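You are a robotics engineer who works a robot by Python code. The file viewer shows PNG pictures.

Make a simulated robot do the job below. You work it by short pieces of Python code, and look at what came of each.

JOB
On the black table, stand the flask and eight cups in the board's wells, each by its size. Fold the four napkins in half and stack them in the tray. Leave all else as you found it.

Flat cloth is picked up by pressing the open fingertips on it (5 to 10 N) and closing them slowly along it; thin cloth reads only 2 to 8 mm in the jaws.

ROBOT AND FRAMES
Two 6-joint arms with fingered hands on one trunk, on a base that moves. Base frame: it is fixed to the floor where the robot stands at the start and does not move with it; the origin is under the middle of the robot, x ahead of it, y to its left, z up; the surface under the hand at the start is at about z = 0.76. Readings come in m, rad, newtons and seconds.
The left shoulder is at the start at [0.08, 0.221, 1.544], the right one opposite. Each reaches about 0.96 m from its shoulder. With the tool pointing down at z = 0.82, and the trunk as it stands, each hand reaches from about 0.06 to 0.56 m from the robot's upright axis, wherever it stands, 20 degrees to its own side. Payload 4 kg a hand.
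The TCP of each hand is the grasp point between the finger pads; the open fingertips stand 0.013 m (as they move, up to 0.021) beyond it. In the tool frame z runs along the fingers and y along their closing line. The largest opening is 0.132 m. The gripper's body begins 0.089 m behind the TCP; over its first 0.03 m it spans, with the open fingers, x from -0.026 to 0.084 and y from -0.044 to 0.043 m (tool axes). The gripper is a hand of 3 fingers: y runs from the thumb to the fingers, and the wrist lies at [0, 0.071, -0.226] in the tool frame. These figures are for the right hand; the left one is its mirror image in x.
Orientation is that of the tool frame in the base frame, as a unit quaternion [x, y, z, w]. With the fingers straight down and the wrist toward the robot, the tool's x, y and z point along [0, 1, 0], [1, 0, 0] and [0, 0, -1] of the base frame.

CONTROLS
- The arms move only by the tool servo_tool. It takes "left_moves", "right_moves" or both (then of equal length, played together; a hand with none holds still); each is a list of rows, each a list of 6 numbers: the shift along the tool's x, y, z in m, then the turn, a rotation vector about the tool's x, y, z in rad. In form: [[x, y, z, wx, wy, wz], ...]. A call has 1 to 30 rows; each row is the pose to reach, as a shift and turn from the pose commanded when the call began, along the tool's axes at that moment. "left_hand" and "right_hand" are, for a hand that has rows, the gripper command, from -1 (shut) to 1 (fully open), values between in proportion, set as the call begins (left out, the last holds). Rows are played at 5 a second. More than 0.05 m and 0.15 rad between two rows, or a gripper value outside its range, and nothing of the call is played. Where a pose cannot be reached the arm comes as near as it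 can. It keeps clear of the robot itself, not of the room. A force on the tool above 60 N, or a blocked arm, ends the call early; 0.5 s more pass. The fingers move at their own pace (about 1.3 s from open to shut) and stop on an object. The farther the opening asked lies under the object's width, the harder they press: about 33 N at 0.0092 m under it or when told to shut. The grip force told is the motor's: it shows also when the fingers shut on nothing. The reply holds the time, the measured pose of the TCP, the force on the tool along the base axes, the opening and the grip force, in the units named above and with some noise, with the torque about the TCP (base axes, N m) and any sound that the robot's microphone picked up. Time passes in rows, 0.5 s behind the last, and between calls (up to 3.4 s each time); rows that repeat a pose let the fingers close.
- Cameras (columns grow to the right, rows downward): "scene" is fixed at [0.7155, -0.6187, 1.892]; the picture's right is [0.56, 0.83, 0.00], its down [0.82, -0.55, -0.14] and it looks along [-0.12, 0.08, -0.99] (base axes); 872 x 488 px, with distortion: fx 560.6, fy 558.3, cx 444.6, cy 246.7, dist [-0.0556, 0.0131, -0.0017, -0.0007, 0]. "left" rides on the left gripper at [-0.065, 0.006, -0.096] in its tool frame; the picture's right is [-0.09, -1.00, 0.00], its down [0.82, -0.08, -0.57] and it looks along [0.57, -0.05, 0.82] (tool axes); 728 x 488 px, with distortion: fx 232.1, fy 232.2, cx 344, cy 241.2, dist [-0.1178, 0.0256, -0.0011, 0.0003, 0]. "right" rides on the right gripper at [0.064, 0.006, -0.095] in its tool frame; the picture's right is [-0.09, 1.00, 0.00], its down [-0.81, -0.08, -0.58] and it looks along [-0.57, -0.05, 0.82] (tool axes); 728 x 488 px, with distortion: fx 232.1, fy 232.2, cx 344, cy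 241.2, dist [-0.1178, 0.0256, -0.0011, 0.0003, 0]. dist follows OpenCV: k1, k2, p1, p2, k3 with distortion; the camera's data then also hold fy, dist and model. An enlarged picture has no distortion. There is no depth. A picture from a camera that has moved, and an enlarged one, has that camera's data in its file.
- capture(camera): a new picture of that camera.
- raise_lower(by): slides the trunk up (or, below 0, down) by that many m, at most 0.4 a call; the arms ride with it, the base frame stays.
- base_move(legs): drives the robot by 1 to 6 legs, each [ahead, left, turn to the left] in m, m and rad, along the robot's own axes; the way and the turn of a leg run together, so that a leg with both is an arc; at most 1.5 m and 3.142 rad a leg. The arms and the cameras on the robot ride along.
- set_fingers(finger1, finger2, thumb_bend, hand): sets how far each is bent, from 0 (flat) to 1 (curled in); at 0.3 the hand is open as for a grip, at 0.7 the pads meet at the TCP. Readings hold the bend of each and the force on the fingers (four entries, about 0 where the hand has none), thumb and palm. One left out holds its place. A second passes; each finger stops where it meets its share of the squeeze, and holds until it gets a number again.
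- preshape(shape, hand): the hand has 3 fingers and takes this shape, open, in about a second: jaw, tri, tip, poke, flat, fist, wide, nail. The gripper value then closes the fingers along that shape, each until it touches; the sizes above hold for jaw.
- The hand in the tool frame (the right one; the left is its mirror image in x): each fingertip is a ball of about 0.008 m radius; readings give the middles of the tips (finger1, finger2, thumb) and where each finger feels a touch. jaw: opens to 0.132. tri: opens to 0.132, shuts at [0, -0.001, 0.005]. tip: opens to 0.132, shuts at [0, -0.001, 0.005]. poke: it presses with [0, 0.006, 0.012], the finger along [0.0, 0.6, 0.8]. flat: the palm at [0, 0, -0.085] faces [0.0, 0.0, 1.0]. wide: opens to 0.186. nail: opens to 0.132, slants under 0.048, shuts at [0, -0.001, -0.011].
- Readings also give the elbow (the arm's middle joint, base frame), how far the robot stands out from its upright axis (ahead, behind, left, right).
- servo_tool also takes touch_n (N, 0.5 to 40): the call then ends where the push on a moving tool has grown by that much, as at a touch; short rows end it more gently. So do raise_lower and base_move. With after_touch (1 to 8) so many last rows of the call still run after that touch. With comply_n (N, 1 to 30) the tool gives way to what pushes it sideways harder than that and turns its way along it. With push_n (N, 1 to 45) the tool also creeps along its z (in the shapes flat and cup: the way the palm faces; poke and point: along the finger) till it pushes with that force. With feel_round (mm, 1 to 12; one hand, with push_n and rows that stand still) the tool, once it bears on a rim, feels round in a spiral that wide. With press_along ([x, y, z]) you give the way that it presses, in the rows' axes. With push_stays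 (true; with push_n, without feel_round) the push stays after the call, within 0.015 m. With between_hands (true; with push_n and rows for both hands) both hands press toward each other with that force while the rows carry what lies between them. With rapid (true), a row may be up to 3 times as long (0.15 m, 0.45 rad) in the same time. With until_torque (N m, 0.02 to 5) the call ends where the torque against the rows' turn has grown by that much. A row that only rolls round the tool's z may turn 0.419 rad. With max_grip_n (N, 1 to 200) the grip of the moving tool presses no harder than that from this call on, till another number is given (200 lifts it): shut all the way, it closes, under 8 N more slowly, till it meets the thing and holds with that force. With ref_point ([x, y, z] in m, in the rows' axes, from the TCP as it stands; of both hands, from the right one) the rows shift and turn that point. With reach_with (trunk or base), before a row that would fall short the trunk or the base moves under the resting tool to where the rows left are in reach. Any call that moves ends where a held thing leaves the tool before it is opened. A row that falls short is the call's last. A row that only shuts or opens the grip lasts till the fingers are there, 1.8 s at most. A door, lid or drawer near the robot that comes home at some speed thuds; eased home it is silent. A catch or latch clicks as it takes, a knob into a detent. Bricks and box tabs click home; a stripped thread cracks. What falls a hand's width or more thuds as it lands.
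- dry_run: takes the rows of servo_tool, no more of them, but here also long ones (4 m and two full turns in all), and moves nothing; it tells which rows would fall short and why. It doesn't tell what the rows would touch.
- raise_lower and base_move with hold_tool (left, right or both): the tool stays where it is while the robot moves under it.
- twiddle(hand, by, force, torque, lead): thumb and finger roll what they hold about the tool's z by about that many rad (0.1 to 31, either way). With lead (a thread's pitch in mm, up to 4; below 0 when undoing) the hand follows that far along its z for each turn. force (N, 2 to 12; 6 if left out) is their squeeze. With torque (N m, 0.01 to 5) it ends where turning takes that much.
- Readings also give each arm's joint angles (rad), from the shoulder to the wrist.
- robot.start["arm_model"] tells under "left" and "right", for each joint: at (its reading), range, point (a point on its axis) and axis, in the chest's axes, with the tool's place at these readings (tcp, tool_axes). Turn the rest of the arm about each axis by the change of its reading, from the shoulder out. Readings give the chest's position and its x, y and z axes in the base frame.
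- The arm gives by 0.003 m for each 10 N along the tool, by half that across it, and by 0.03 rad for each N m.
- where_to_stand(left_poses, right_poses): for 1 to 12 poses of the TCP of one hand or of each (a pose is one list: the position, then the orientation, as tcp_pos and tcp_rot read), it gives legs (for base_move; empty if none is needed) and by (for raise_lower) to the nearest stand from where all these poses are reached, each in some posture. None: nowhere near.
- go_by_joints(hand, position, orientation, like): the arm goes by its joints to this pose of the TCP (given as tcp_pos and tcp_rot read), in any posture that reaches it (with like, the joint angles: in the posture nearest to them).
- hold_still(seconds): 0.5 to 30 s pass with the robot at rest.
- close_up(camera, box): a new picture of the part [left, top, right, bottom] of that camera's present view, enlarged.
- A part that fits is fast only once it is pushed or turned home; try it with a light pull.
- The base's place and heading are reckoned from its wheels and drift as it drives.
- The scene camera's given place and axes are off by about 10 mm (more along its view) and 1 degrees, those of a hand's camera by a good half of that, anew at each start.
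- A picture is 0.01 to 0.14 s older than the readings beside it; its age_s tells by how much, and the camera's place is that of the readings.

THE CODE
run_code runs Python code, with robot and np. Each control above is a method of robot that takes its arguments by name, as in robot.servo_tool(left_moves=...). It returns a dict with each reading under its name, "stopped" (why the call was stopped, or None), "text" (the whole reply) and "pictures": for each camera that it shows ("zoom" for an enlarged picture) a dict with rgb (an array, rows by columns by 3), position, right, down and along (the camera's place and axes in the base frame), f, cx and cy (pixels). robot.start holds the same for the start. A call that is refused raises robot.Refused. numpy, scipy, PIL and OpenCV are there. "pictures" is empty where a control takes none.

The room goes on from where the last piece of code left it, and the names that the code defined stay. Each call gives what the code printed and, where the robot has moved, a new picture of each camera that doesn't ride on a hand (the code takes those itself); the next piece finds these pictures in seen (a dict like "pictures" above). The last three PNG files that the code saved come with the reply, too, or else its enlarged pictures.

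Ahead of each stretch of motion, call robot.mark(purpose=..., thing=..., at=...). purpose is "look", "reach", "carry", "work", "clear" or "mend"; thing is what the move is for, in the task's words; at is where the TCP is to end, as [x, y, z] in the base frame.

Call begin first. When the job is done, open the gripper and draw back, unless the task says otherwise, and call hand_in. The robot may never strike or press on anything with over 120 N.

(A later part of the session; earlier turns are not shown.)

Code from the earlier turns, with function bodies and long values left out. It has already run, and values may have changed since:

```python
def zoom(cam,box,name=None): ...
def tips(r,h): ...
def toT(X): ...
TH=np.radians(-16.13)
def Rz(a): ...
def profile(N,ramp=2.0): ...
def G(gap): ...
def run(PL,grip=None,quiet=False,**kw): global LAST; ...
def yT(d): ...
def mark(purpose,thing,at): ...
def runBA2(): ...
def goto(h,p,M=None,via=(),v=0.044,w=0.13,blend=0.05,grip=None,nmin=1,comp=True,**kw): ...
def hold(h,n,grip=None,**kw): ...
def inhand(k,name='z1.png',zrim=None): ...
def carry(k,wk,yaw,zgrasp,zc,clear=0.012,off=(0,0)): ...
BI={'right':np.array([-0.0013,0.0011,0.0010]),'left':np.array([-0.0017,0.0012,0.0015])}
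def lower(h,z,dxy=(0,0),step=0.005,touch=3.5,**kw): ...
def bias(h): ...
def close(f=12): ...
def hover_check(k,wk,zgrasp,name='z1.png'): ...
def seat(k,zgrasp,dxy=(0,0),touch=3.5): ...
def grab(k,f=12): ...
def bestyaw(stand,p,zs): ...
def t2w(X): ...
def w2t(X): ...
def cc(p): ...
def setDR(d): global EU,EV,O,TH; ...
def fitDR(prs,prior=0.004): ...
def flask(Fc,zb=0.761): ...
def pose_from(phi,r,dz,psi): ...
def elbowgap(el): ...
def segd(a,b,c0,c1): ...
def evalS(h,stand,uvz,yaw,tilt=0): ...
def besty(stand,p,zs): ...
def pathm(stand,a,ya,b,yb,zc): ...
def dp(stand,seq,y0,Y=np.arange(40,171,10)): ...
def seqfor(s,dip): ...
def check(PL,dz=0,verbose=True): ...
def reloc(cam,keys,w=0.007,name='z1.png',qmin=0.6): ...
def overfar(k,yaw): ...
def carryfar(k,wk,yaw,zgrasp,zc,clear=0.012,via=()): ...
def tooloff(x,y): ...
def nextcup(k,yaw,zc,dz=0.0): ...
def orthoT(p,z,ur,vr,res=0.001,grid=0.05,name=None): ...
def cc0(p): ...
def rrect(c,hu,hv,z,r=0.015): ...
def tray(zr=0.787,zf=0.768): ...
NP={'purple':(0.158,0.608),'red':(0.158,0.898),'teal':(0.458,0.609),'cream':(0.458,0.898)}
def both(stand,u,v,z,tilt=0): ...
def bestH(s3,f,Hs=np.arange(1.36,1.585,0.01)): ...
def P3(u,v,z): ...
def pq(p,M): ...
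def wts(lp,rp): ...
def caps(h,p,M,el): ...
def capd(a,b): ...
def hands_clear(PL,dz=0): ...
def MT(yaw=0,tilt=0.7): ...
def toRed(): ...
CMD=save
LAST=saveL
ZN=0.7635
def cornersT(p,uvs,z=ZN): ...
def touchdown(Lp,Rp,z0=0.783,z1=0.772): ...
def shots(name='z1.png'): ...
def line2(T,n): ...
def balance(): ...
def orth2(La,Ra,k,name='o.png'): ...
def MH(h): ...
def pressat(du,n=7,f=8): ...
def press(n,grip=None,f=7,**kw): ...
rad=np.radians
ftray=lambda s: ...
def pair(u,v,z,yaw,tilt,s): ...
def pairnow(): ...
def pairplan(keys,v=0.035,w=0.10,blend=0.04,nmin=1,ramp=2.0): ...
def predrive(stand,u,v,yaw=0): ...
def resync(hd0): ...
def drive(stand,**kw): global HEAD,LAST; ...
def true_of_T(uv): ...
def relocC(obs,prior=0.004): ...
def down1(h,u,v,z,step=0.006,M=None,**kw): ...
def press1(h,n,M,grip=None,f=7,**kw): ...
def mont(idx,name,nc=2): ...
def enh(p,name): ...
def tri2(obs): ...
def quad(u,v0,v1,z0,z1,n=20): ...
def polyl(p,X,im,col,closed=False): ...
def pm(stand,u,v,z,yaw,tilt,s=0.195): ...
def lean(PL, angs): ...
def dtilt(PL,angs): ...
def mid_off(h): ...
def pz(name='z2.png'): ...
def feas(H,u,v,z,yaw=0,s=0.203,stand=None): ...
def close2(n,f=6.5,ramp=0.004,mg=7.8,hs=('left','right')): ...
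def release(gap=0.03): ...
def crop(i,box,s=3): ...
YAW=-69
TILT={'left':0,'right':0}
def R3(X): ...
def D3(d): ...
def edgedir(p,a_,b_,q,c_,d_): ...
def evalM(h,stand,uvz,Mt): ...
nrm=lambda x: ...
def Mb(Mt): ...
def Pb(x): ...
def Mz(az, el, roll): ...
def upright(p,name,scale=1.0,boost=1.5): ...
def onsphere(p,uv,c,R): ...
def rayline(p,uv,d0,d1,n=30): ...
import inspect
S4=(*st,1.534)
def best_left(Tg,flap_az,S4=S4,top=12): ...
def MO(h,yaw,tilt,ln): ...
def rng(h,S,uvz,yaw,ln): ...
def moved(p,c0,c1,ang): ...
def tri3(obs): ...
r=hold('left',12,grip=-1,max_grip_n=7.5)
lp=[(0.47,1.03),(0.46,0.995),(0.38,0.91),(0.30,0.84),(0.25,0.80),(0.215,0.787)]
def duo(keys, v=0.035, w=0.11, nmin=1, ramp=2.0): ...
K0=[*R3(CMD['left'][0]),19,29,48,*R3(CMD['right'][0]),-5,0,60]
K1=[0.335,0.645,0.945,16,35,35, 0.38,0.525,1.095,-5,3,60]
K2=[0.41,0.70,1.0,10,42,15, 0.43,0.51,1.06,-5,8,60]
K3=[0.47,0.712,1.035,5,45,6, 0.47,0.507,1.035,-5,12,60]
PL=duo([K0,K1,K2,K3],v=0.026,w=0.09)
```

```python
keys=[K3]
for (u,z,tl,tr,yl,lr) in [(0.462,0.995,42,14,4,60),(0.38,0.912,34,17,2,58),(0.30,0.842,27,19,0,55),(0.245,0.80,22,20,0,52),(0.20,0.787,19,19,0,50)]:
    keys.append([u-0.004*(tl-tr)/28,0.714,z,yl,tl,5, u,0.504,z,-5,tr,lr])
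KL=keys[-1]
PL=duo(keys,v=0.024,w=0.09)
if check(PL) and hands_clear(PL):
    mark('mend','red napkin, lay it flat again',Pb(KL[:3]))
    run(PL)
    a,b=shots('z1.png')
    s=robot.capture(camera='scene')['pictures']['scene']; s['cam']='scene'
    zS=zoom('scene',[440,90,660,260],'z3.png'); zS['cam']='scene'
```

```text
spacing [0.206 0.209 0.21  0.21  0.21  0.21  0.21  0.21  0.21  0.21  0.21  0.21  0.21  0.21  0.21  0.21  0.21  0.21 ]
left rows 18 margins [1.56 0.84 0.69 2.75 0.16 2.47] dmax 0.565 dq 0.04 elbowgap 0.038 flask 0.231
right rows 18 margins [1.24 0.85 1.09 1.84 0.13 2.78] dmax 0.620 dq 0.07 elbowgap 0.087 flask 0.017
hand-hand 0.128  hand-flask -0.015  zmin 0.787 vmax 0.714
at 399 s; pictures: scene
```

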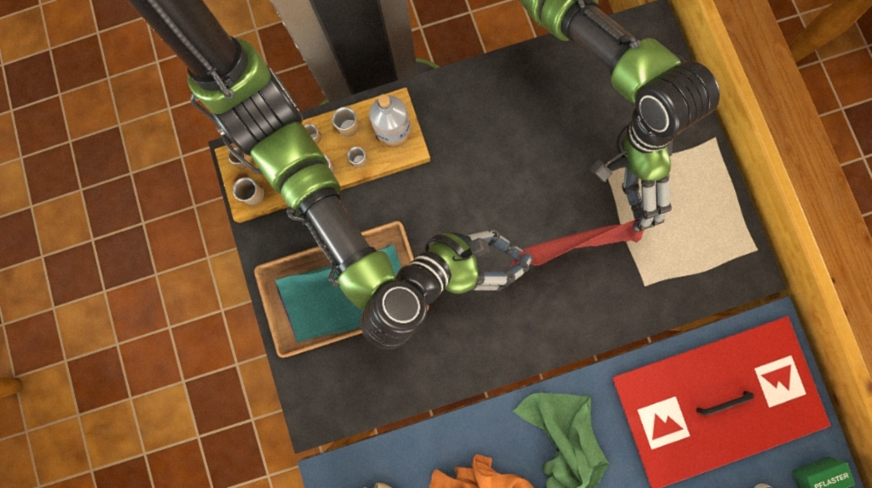

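```python
keys=[K3]
for (u,z,tl,tr,yl,lr,dv) in [(0.468,0.995,42,12,4,60,0.002),(0.39,0.912,34,12,2,56,0.005),(0.315,0.842,27,12,0,50,0.008),(0.265,0.80,21,12,0,44,0.01),(0.228,0.787,17,12,0,40,0.01)]:
    keys.append([u-0.004*(tl-tr)/28,0.714+dv,z,yl,tl,5, u,0.505+dv,z,-5,tr,lr])
KL=keys[-1]
PL=duo(keys,v=0.024,w=0.09)
if check(PL) and hands_clear(PL):
    mark('mend','red napkin, lay it flat again',Pb(KL[:3]))
    run(PL)
    a,b=shots('z1.png')
    s=robot.capture(camera='scene')['pictures']['scene']; s['cam']='scene'
    zS=zoom('scene',[440,90,660,260],'z3.png'); zS['cam']='scene'
```

```text
spacing [0.206 0.208 0.21  0.21  0.21  0.209 0.209 0.209 0.209 0.209 0.209 0.209 0.209 0.209 0.209 0.209 0.209]
left rows 17 margins [1.59 0.93 0.7  2.74 0.16 2.5 ] dmax 0.578 dq 0.05 elbowgap 0.068 flask 0.235
right rows 17 margins [1.26 0.95 1.1  1.83 0.12 2.82] dmax 0.623 dq 0.07 elbowgap 0.096 flask 0.039
hand-hand 0.125  hand-flask 0.029  zmin 0.787 vmax 0.724
t=402.7 stop=None chest z 1.534
 left p=[ 0.5148 -0.2084  0.7848] err(mm)=[-1.1  0.1 -2.2] rot=[-0.003 -0.003 -0.005] F=[-2.9, -3.3, -2.1] gap=0.0000 grip=7.1
 right p=[ 0.4593 -0.4086  0.7868] err(mm)=[ 0.9  0.8 -0.2] rot=[-0.001 -0.007 -0.005] F=[0.3, 4.0, 0.2] gap=0.0000 grip=7.2
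  >> left joints allow a turn about the tool's z of: [2.094, -2.967] | right joints allow a turn about the tool's z of: [1.92, -4.014]
at 403 s; pictures: scene, z1.png, z3.png
```

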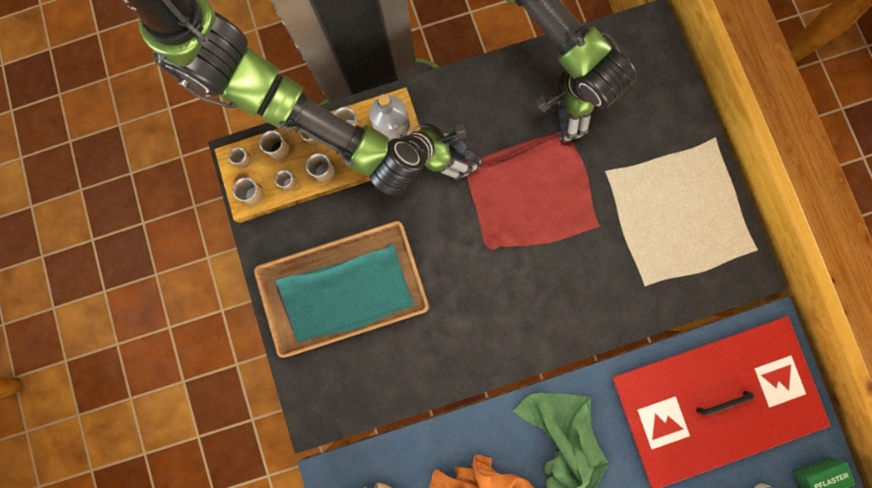

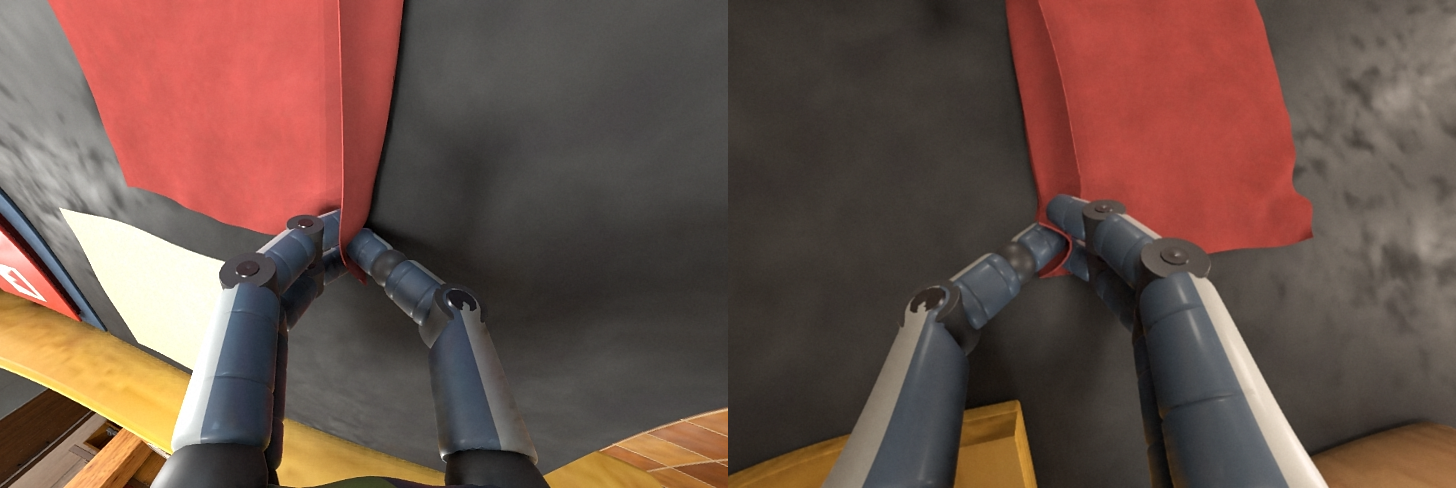

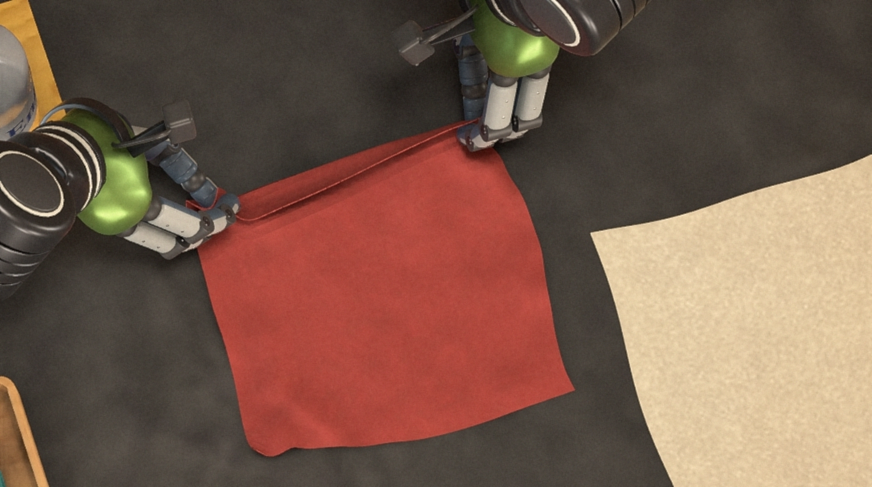

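```python
z=zoom('right',[500,150,620,270],'z1.png')
z2=zoom('scene',[470,225,520,260],'z2.png')
im=orthoT(cc(s),ZN,(0.15,0.52),(0.44,0.82),res=0.0005,name='z3.png')
```

```text
at 403 s; pictures: z1.png, z2.png, z3.png
```

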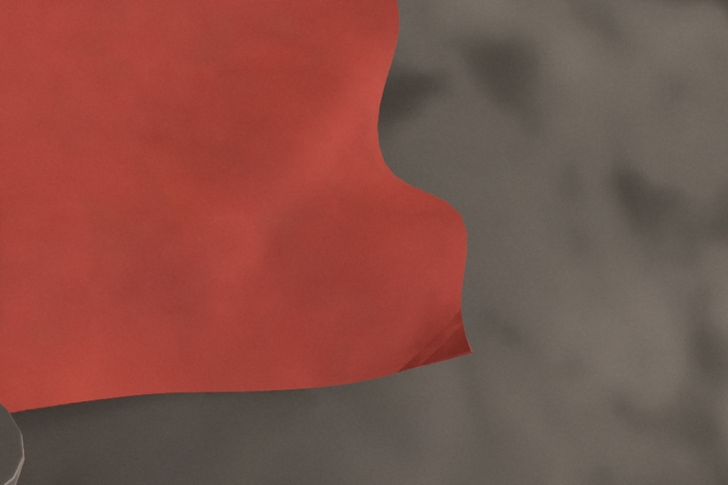

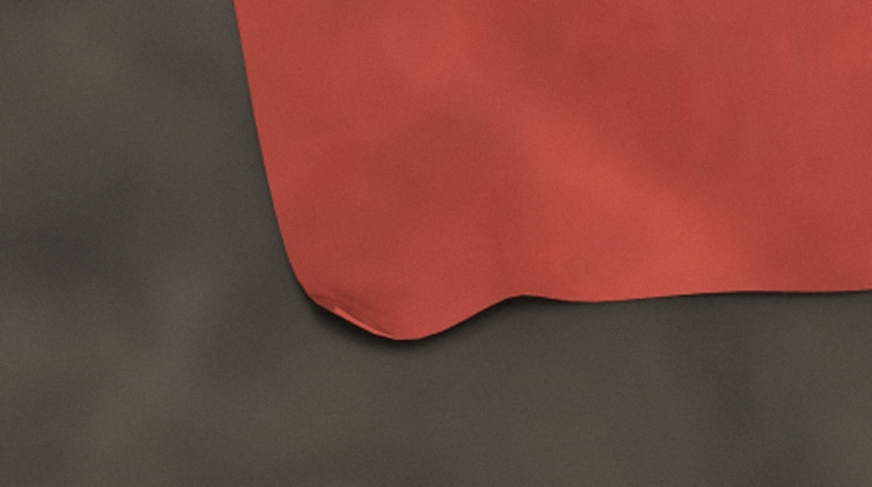

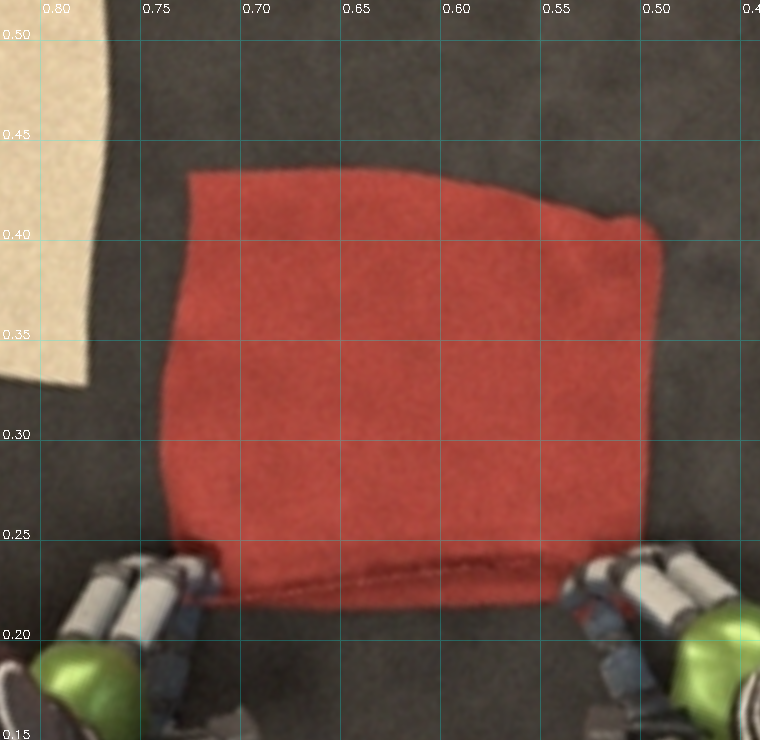

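```python
for z_ in (0.776,0.79,0.80,0.825): print(z_,feas(1.534,0.305,0.617,z_,yaw=-4),feas(1.534,0.305,0.617,z_,yaw=0))
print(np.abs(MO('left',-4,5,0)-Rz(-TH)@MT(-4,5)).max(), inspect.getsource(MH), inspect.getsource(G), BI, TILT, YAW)
keys=[KL,
 [0.222,0.724,0.787,0,17,5, 0.222,0.515,0.787,-5,12,38],
 [0.200,0.725,0.792,0,17,4, 0.200,0.515,0.792,-5,11,29],
 [0.198,0.726,0.818,-1,16,3, 0.198,0.514,0.818,-5,11,21],
 [0.245,0.724,0.828,-2,13,2, 0.242,0.514,0.828,-4,10,11],
 [0.311,0.720,0.80,-3,6,0, 0.299,0.514,0.80,-3,5,0]]
PL=duo(keys,v=0.02,w=0.10)
PL={h:[CMD[h]]*2+PL[h] for h in PL}
print(check(PL),hands_clear(PL))
```

```text
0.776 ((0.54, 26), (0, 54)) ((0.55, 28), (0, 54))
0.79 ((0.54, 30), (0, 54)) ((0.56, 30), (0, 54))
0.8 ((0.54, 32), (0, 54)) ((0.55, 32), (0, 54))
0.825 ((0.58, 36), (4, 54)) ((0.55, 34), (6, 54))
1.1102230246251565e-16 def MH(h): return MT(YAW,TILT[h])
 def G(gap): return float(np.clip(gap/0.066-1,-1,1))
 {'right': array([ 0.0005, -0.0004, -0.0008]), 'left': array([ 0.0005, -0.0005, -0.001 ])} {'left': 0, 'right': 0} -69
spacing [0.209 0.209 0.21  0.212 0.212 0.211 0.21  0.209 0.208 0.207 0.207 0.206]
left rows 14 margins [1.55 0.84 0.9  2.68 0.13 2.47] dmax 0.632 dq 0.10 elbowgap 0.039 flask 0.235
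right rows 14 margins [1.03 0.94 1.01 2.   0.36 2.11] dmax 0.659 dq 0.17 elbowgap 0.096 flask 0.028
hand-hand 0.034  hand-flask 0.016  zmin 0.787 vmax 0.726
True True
at 403 s; pictures: scene
```

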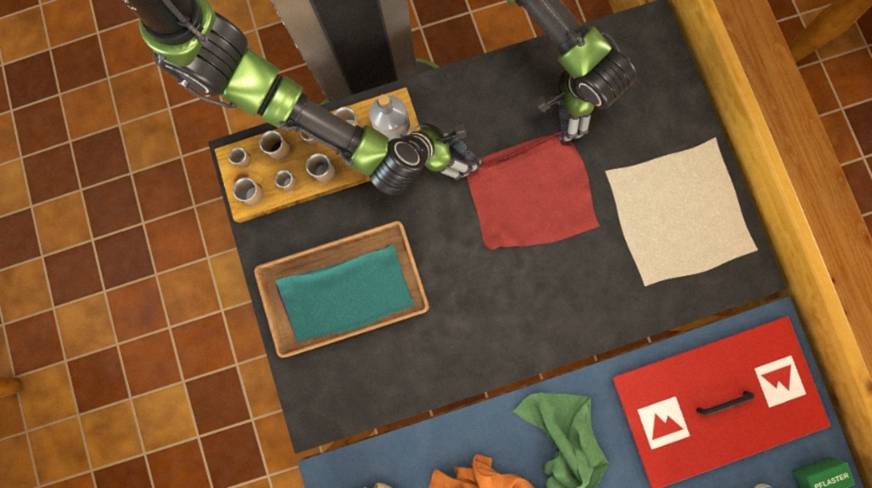

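```python
keys=[KL,
 [0.224,0.724,0.790,0,15,5, 0.224,0.515,0.790,-5,11,36],
 [0.202,0.725,0.793,0,15,4, 0.202,0.515,0.793,-5,10,26],
 [0.200,0.726,0.819,-1,15,3, 0.200,0.514,0.819,-5,10,18],
 [0.245,0.724,0.828,-2,12,2, 0.242,0.514,0.828,-4,9,9],
 [0.311,0.720,0.80,-3,4,0, 0.299,0.514,0.80,-3,4,0]]
PL=duo(keys,v=0.02,w=0.10)
PL={h:[(CMD[h][0]+[0,0,0.001],CMD[h][1])]*2+PL[h] for h in PL}
if check(PL) and hands_clear(PL):
    mark('reach','red napkin',Pb(keys[-1][:3]))
    run(PL,grip={'left':G(0.044),'right':G(0.044)})
    a,b=shots('z1.png')
    s=robot.capture(camera='scene')['pictures']['scene']; s['cam']='scene'
    NP['red']=(0.305,0.617); orth2(a,b,'red','z2.png')
    im=orthoT(cc(s),ZN,(0.13,0.50),(0.44,0.82),res=0.0005,name='z3.png')
```

```text
spacing [0.209 0.209 0.21  0.211 0.212 0.211 0.21  0.209 0.208 0.207 0.207 0.206]
left rows 14 margins [1.57 0.85 0.91 2.68 0.11 2.48] dmax 0.638 dq 0.11 elbowgap 0.042 flask 0.235
right rows 14 margins [1.03 0.95 0.99 2.   0.35 2.08] dmax 0.662 dq 0.17 elbowgap 0.096 flask 0.033
hand-hand 0.034  hand-flask 0.022  zmin 0.788 vmax 0.726
t=406.7 stop=None chest z 1.534
 left p=[ 0.5963 -0.2351  0.7987] err(mm)=[ 1.1  0.6 -1.3] rot=[-0.003 -0.001 -0.005] F=[-1.6, 0.6, -1.9] gap=0.0435 grip=0.1
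 right p=[ 0.5264 -0.4305  0.8001] err(mm)=[ 0.1 -0.3  0.1] rot=[ 0.002 -0.005 -0.002] F=[-0.2, -0.4, -0.3] gap=0.0437 grip=0.1
  >> left joints allow a turn about the tool's z of: [2.618, -3.491] | right joints allow a turn about the tool's z of: [1.92, -4.014]
at 407 s; pictures: scene, z1.png, z2.png, z3.png
```

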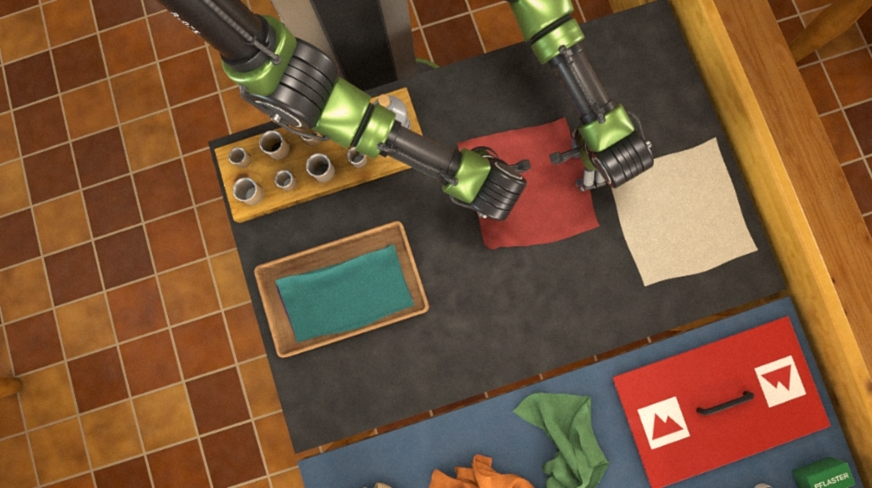

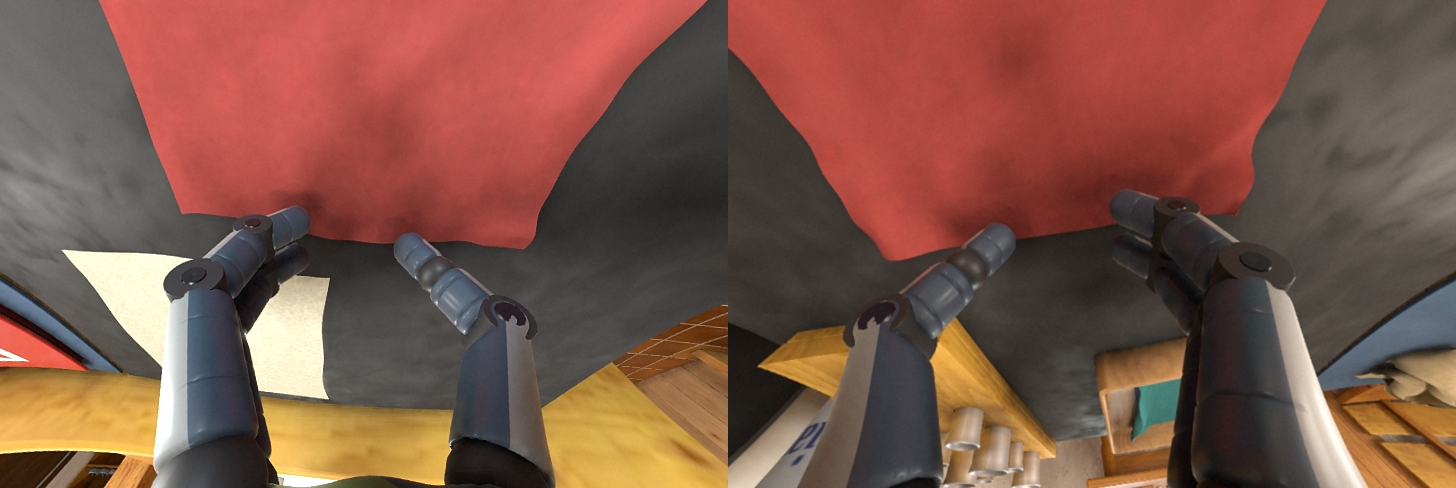

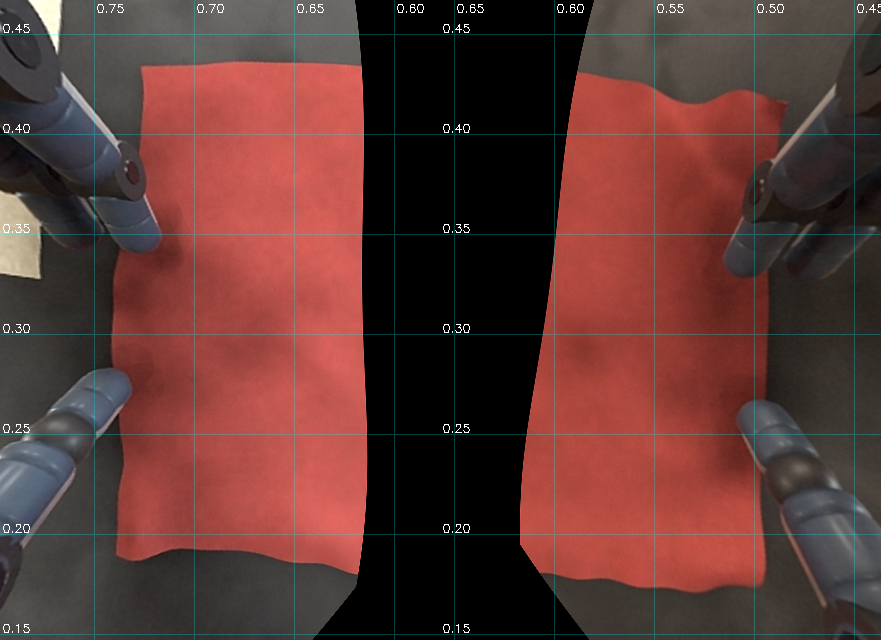

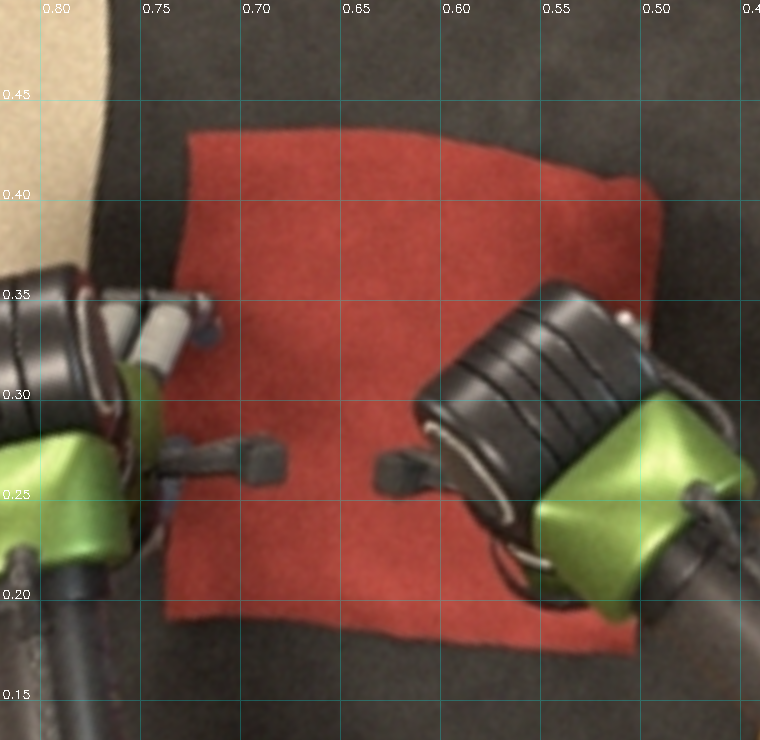

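```python
YAW=-3; TILT={'left':0.1,'right':0.0}
T0={h:(np.array(LAST[h+'_wrist_force']),np.array(LAST[h+'_torque'])) for h in('left','right')}
print(cornersT(a,[(183,213),(527,248)]),cornersT(b,[(160,260),(508,214)]))
TT={'left':P3(0.312,0.7175,0.7765),'right':P3(0.2975,0.5175,0.7765)}
PL=line2(TT,4)
if check(PL):
    mark('reach','red napkin',TT['left'])
    run(PL)
    press(3,f=6.5); balance(); print(mid_off('left'),mid_off('right'))
    pz()
```

```text
[[0.4338 0.7268]
 [0.1873 0.7382]] [[0.1752 0.496 ]
 [0.4149 0.4836]]
left rows 4 margins [1.82 1.26 0.96 2.67 0.13 2.71] dmax 0.667 dq 0.05 elbowgap 0.179 flask 0.247
right rows 4 margins [1.21 1.38 0.78 2.34 0.36 2.17] dmax 0.689 dq 0.06 elbowgap 0.166 flask 0.122
t=408.4 stop=None chest z 1.534
 left p=[ 0.5959 -0.2369  0.776 ] err(mm)=[ 0.9  1.  -1.5] rot=[-0.002 -0.005 -0.006] F=[-1.7, 0.6, -1.9] gap=0.0435 grip=0.0
 right p=[ 0.5255 -0.4256  0.7775] err(mm)=[0.2 0.4 0.2] rot=[-0.    -0.003 -0.002] F=[-0.2, -0.4, 0.3] gap=0.0437 grip=0.0
  >> left joints allow a turn about the tool's z of: [2.618, -3.316] | right joints allow a turn about the tool's z of: [1.92, -4.014]
t=409.5 stop=None chest z 1.534
 left p=[ 0.596  -0.237   0.7749] err(mm)=[0. 0. 0.] rot=[ 0.003 -0.002 -0.006] F=[-1.2, 1.0, 9.0] gap=0.0444 grip=0.0
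 right p=[ 0.5258 -0.4259  0.7748] err(mm)=[0. 0. 0.] rot=[-0.002 -0.004 -0.002] F=[-0.4, -2.3, 8.9] gap=0.0441 grip=0.0
  >> left joints allow a turn about the tool's z of: [2.618, -3.316] | right joints allow a turn about the tool's z of: [1.92, -4.014]
left [[-0.0115, 0.0299, 0.0046], [0.0121, 0.0298, 0.0045], [-0.0003, -0.0309, 0.0039]] [0.0, 0.0, 0.0, 0.0, 0.1, 0.0]
right [[0.012, 0.03, 0.0052], [-0.0121, 0.03, 0.0051], [-0.0003, -0.0307, 0.0039]] [0.0, 0.0, 0.0, 0.1, 2.9, 0.0]
left Fz 10.9  centre of push x 0.0050 y -0.0228  tilt 0.13 roll 0.19 z 0.7749
right Fz 9.2  centre of push x -0.0067 y -0.0009  tilt 0.25 roll -0.04 z 0.7748
-0.00039797492123300193 -0.0004794025291641746
at 410 s; pictures: scene, z2.png
```

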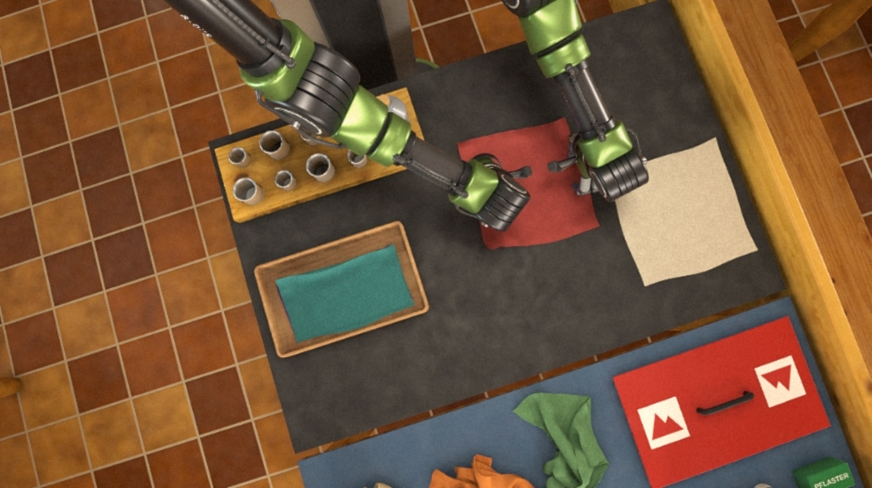

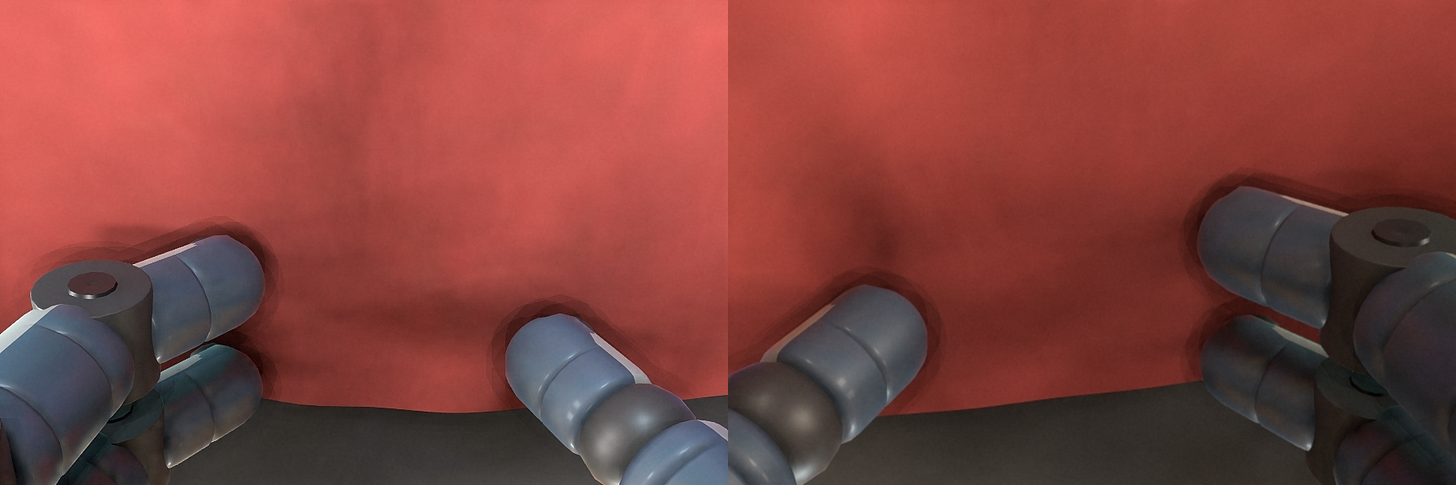

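```python
TILT['left']=-0.3
press(2,f=6.5); bal=balance()
if max(abs(v) for v in bal.values())<0.013:
    mark('work','red napkin',TT['left'])
    close2(18); pz()
```

```text
t=410.3 stop=None chest z 1.534
 left p=[ 0.596  -0.2371  0.7749] err(mm)=[0. 0. 0.] rot=[ 0.002 -0.007 -0.006] F=[-1.3, 0.7, 5.8] gap=0.0444 grip=0.0
 right p=[ 0.526  -0.4259  0.7748] err(mm)=[0. 0. 0.] rot=[-0.002 -0.004 -0.002] F=[-0.1, -1.7, 3.4] gap=0.0443 grip=0.1
  >> left joints allow a turn about the tool's z of: [2.618, -3.316] | right joints allow a turn about the tool's z of: [1.92, -4.014]
left [[-0.0115, 0.0299, 0.0046], [0.0121, 0.0298, 0.0045], [-0.0003, -0.0309, 0.0039]] [0.0, 0.0, 0.0, 0.0, 0.1, 0.0]
right [[0.012, 0.03, 0.0052], [-0.0121, 0.03, 0.0051], [-0.0003, -0.0307, 0.0039]] [0.0, 0.0, 0.0, 0.0, 0.0, 0.1]
left Fz 7.7  centre of push x -0.0052 y -0.0180  tilt 0.04 roll 0.25 z 0.7749
right Fz 3.7  centre of push x 0.0054 y 0.0263  tilt 0.25 roll -0.04 z 0.7748
at 410 s; pictures: scene
```

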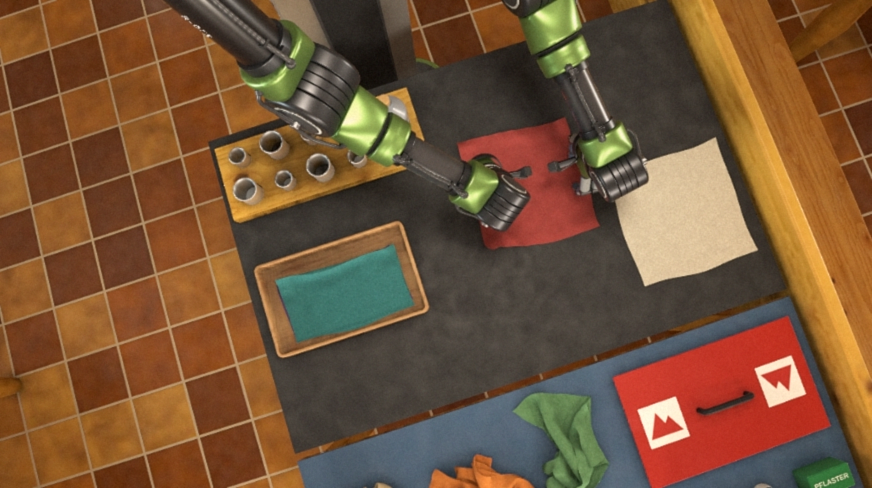

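```python
TILT['left']=-0.55; TILT['right']=0.1
press(3,f=7); bal=balance()
```

```text
t=411.5 stop=None chest z 1.534
 left p=[ 0.5961 -0.2371  0.7748] err(mm)=[0. 0. 0.] rot=[-0.003 -0.006 -0.006] F=[-1.0, 0.8, 5.5] gap=0.0446 grip=0.1
 right p=[ 0.5261 -0.4259  0.7749] err(mm)=[0. 0. 0.] rot=[-0.004 -0.006 -0.003] F=[-0.6, -2.9, 7.6] gap=0.0434 grip=0.0
  >> left joints allow a turn about the tool's z of: [2.618, -3.316] | right joints allow a turn about the tool's z of: [1.92, -4.014]
left [[-0.0115, 0.0299, 0.0046], [0.0121, 0.0298, 0.0045], [-0.0003, -0.0309, 0.0039]] [0.0, 0.0, 0.1, 0.0, 0.0, 0.0]
right [[0.012, 0.03, 0.0052], [-0.0121, 0.03, 0.0051], [-0.0003, -0.0307, 0.0039]] [0.1, 0.0, 0.0, 0.1, 3.6, 0.0]
left Fz 7.4  centre of push x 0.0063 y -0.0134  tilt -0.16 roll -0.03 z 0.7748
right Fz 7.9  centre of push x 0.0105 y 0.0022  tilt 0.51 roll -0.08 z 0.7749
at 411 s; pictures: scene
```

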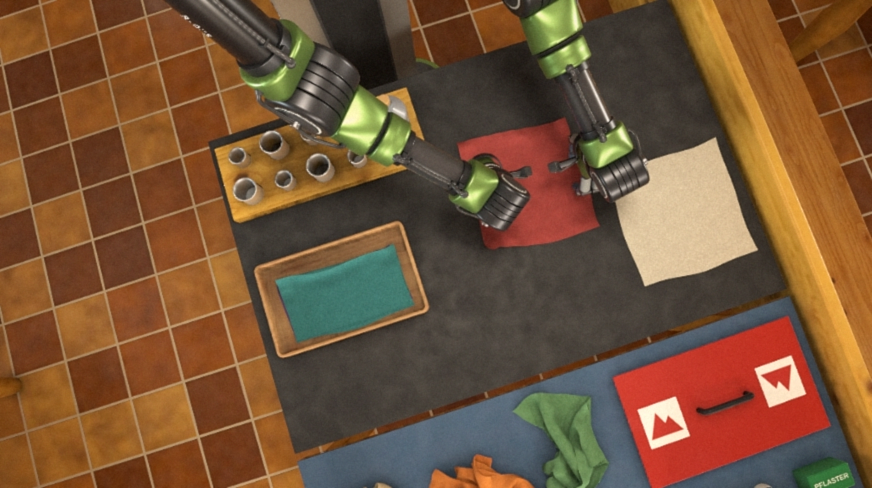

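```python
TILT['left']=-0.72
mark('work','red napkin',TT['left'])
close2(18); pz()
a,b=shots('z1.png')
```

```text
t=415.7 stop=None chest z 1.534
 left p=[ 0.5985 -0.2381  0.7737] err(mm)=[0. 0. 0.] rot=[ 0.001 -0.016 -0.003] F=[3.1, -1.1, 6.1] gap=0.0172 grip=7.9
 right p=[ 0.5264 -0.427   0.7736] err(mm)=[0. 0. 0.] rot=[-0.006 -0.01  -0.003] F=[0.0, -2.3, 7.7] gap=0.0059 grip=7.9
  >> left joints allow a turn about the tool's z of: [2.618, -3.316] | right joints allow a turn about the tool's z of: [1.92, -4.014]
left [[-0.0116, 0.0069, 0.0031], [0.0121, 0.0188, 0.0039], [0.0009, -0.0119, 0.001]] [0.0, 0.0, 0.0, 0.1, 0.1, 0.0]
right [[0.0124, 0.0214, 0.0035], [-0.0124, 0.0123, 0.0035], [0.0004, 0.0012, 0.0027]] [0.0, 0.0, 0.0, 0.0, 0.1, 0.0]
at 416 s; pictures: scene, z2.png, z1.png
```

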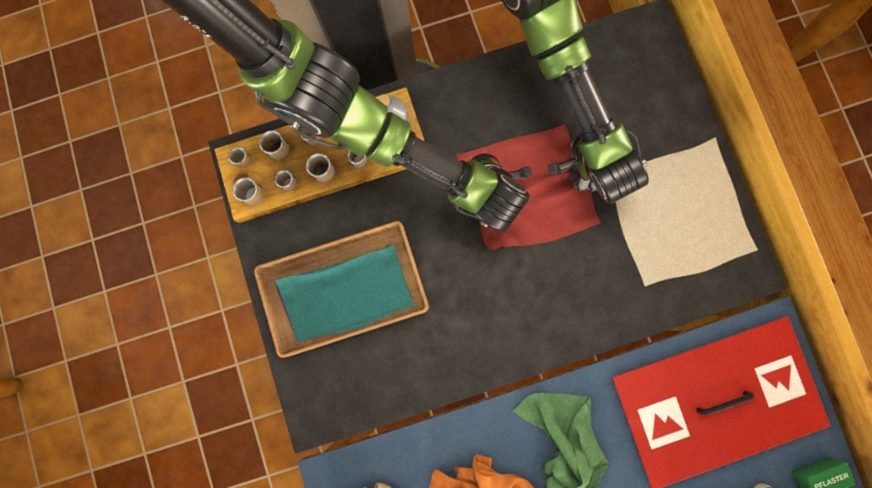

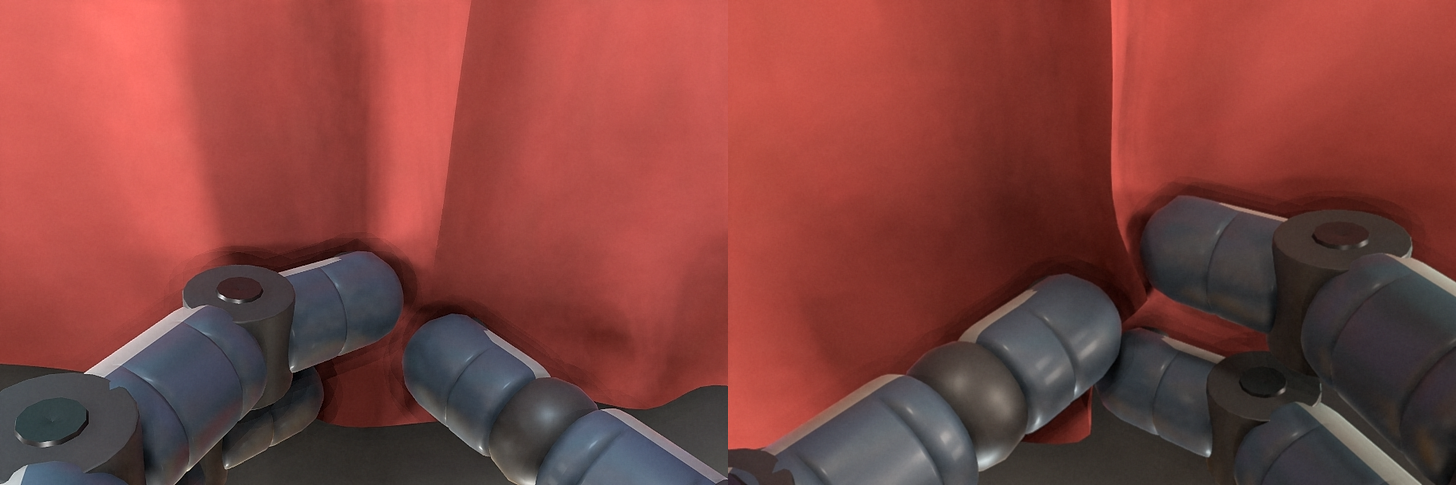

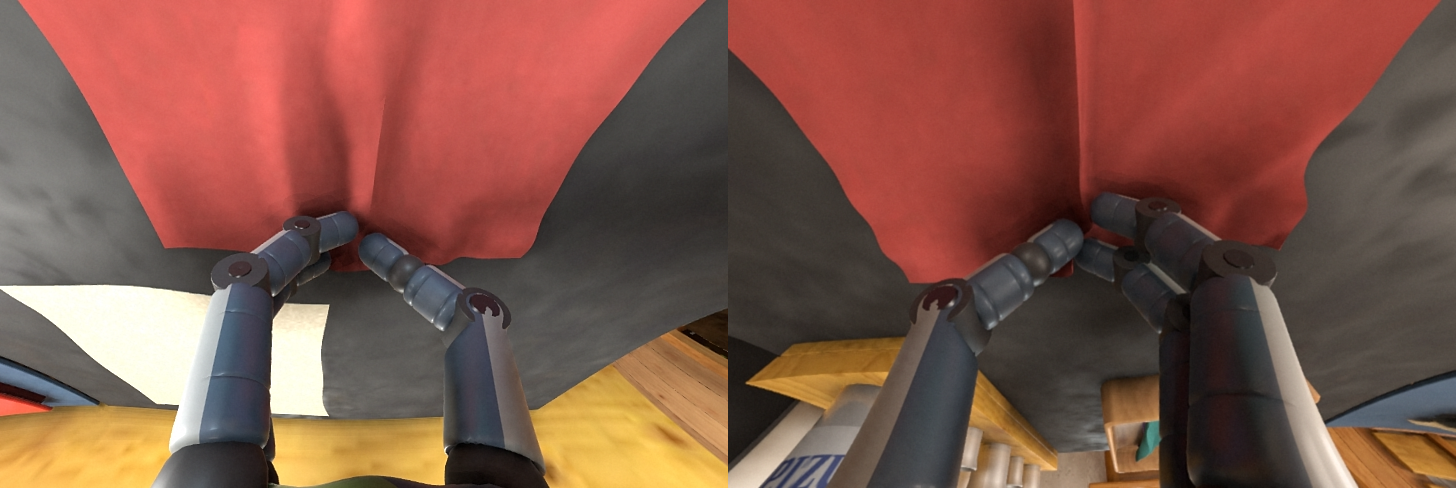

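```python
l=zoom('left',[305,195,405,285],'z1.png'); r_=zoom('right',[305,195,405,285],'z2.png')
print(cornersT(a,[(164,246),(523,258)]),cornersT(b,[(180,282),(552,249)]))
orth2(a,b,'red','z3.png')
print(toT(tips(LAST,'left')),toT(tips(LAST,'right')),tips(LAST,'left')[:,2],tips(LAST,'right')[:,2])
```

```text
[[0.4288 0.7307]
 [0.2041 0.7329]] [[0.1972 0.4934]
 [0.4195 0.482 ]]
[[0.3211 0.7067]
 [0.3343 0.7297]
 [0.303  0.7202]] [[0.3203 0.5283]
 [0.3099 0.504 ]
 [0.2995 0.5174]] [0.7705 0.7699 0.7727] [0.7704 0.7703 0.7709]
at 416 s; pictures: z1.png, z2.png, z3.png
```

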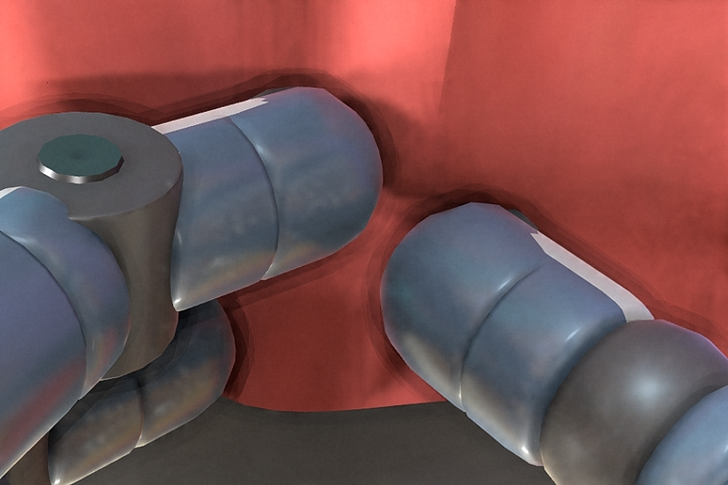

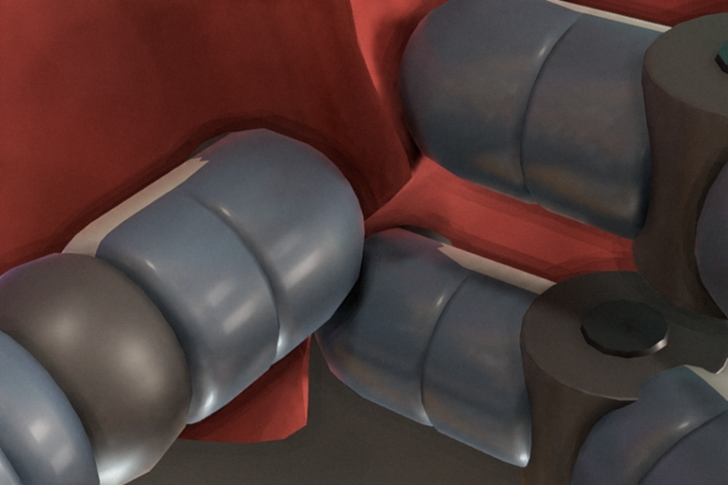

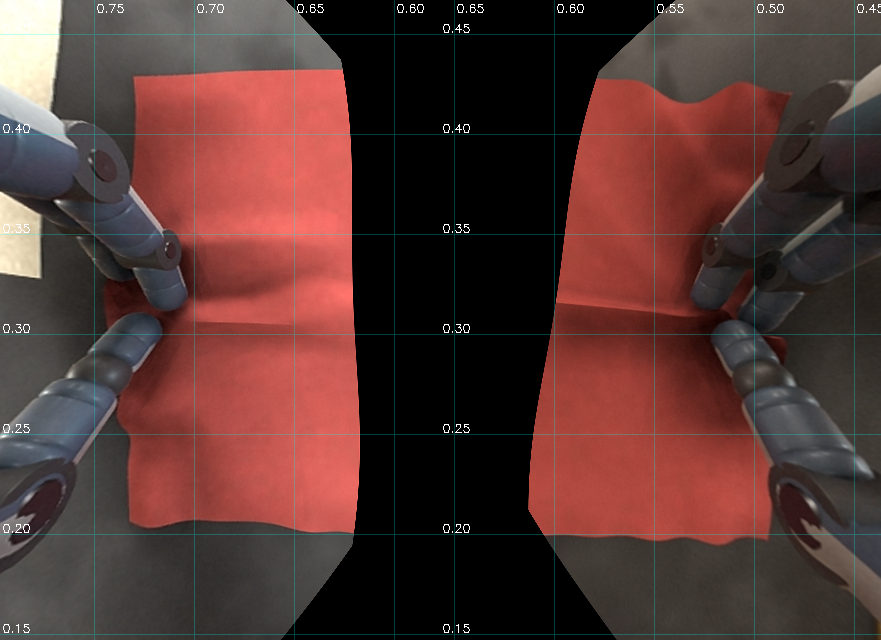

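```python
TILT={'left':0.0,'right':0.0}
PL={}
for h in('left','right'):
    p0=CMD[h][0]; PL[h]=[(np.array([p0[0],p0[1],z_]),MH(h)) for z_ in (0.7745,0.7755,0.777,0.780,0.785,0.791,0.796)]
if check(PL):
    run(PL); print(LAST['left_fingertips'],LAST['right_fingertips'])
    pz(); a,b=shots('z1.png'); orth2(a,b,'red','z3.png')
```

```text
left rows 7 margins [1.83 1.3  0.93 2.67 0.1  2.72] dmax 0.670 dq 0.03 elbowgap 0.191 flask 0.249
right rows 7 margins [1.22 1.42 0.75 2.34 0.34 2.19] dmax 0.692 dq 0.04 elbowgap 0.176 flask 0.130
t=417.7 stop=stopped in row 7 (left hand): the held thing left the tool; the commanded pose is now the measured one chest z 1.534
 left p=[ 0.5955 -0.2372  0.7852] err(mm)=[0. 0. 0.] rot=[-0.001 -0.006 -0.006] F=[-1.5, 0.7, -1.8] gap=0.0000 grip=4.5
 right p=[ 0.5258 -0.4258  0.7861] err(mm)=[0. 0. 0.] rot=[-0.004 -0.005 -0.002] F=[0.1, -0.3, -0.3] gap=0.0047 grip=7.8
  >> left joints allow a turn about the tool's z of: [2.618, -3.316] | right joints allow a turn about the tool's z of: [1.92, -4.014] | stopped in row 7 (left hand): the held thing left the tool; the commanded pose is now the measured one
[[-0.0113, 0.0034, 0.0055], [0.0116, 0.0065, 0.0048], [0.0004, -0.0081, 0.0038]] [[0.012, 0.0197, 0.0046], [-0.0124, 0.0123, 0.0035], [0.0004, 0.0012, 0.0027]]
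at 418 s; pictures: scene, z2.png, z1.png, z3.png
```

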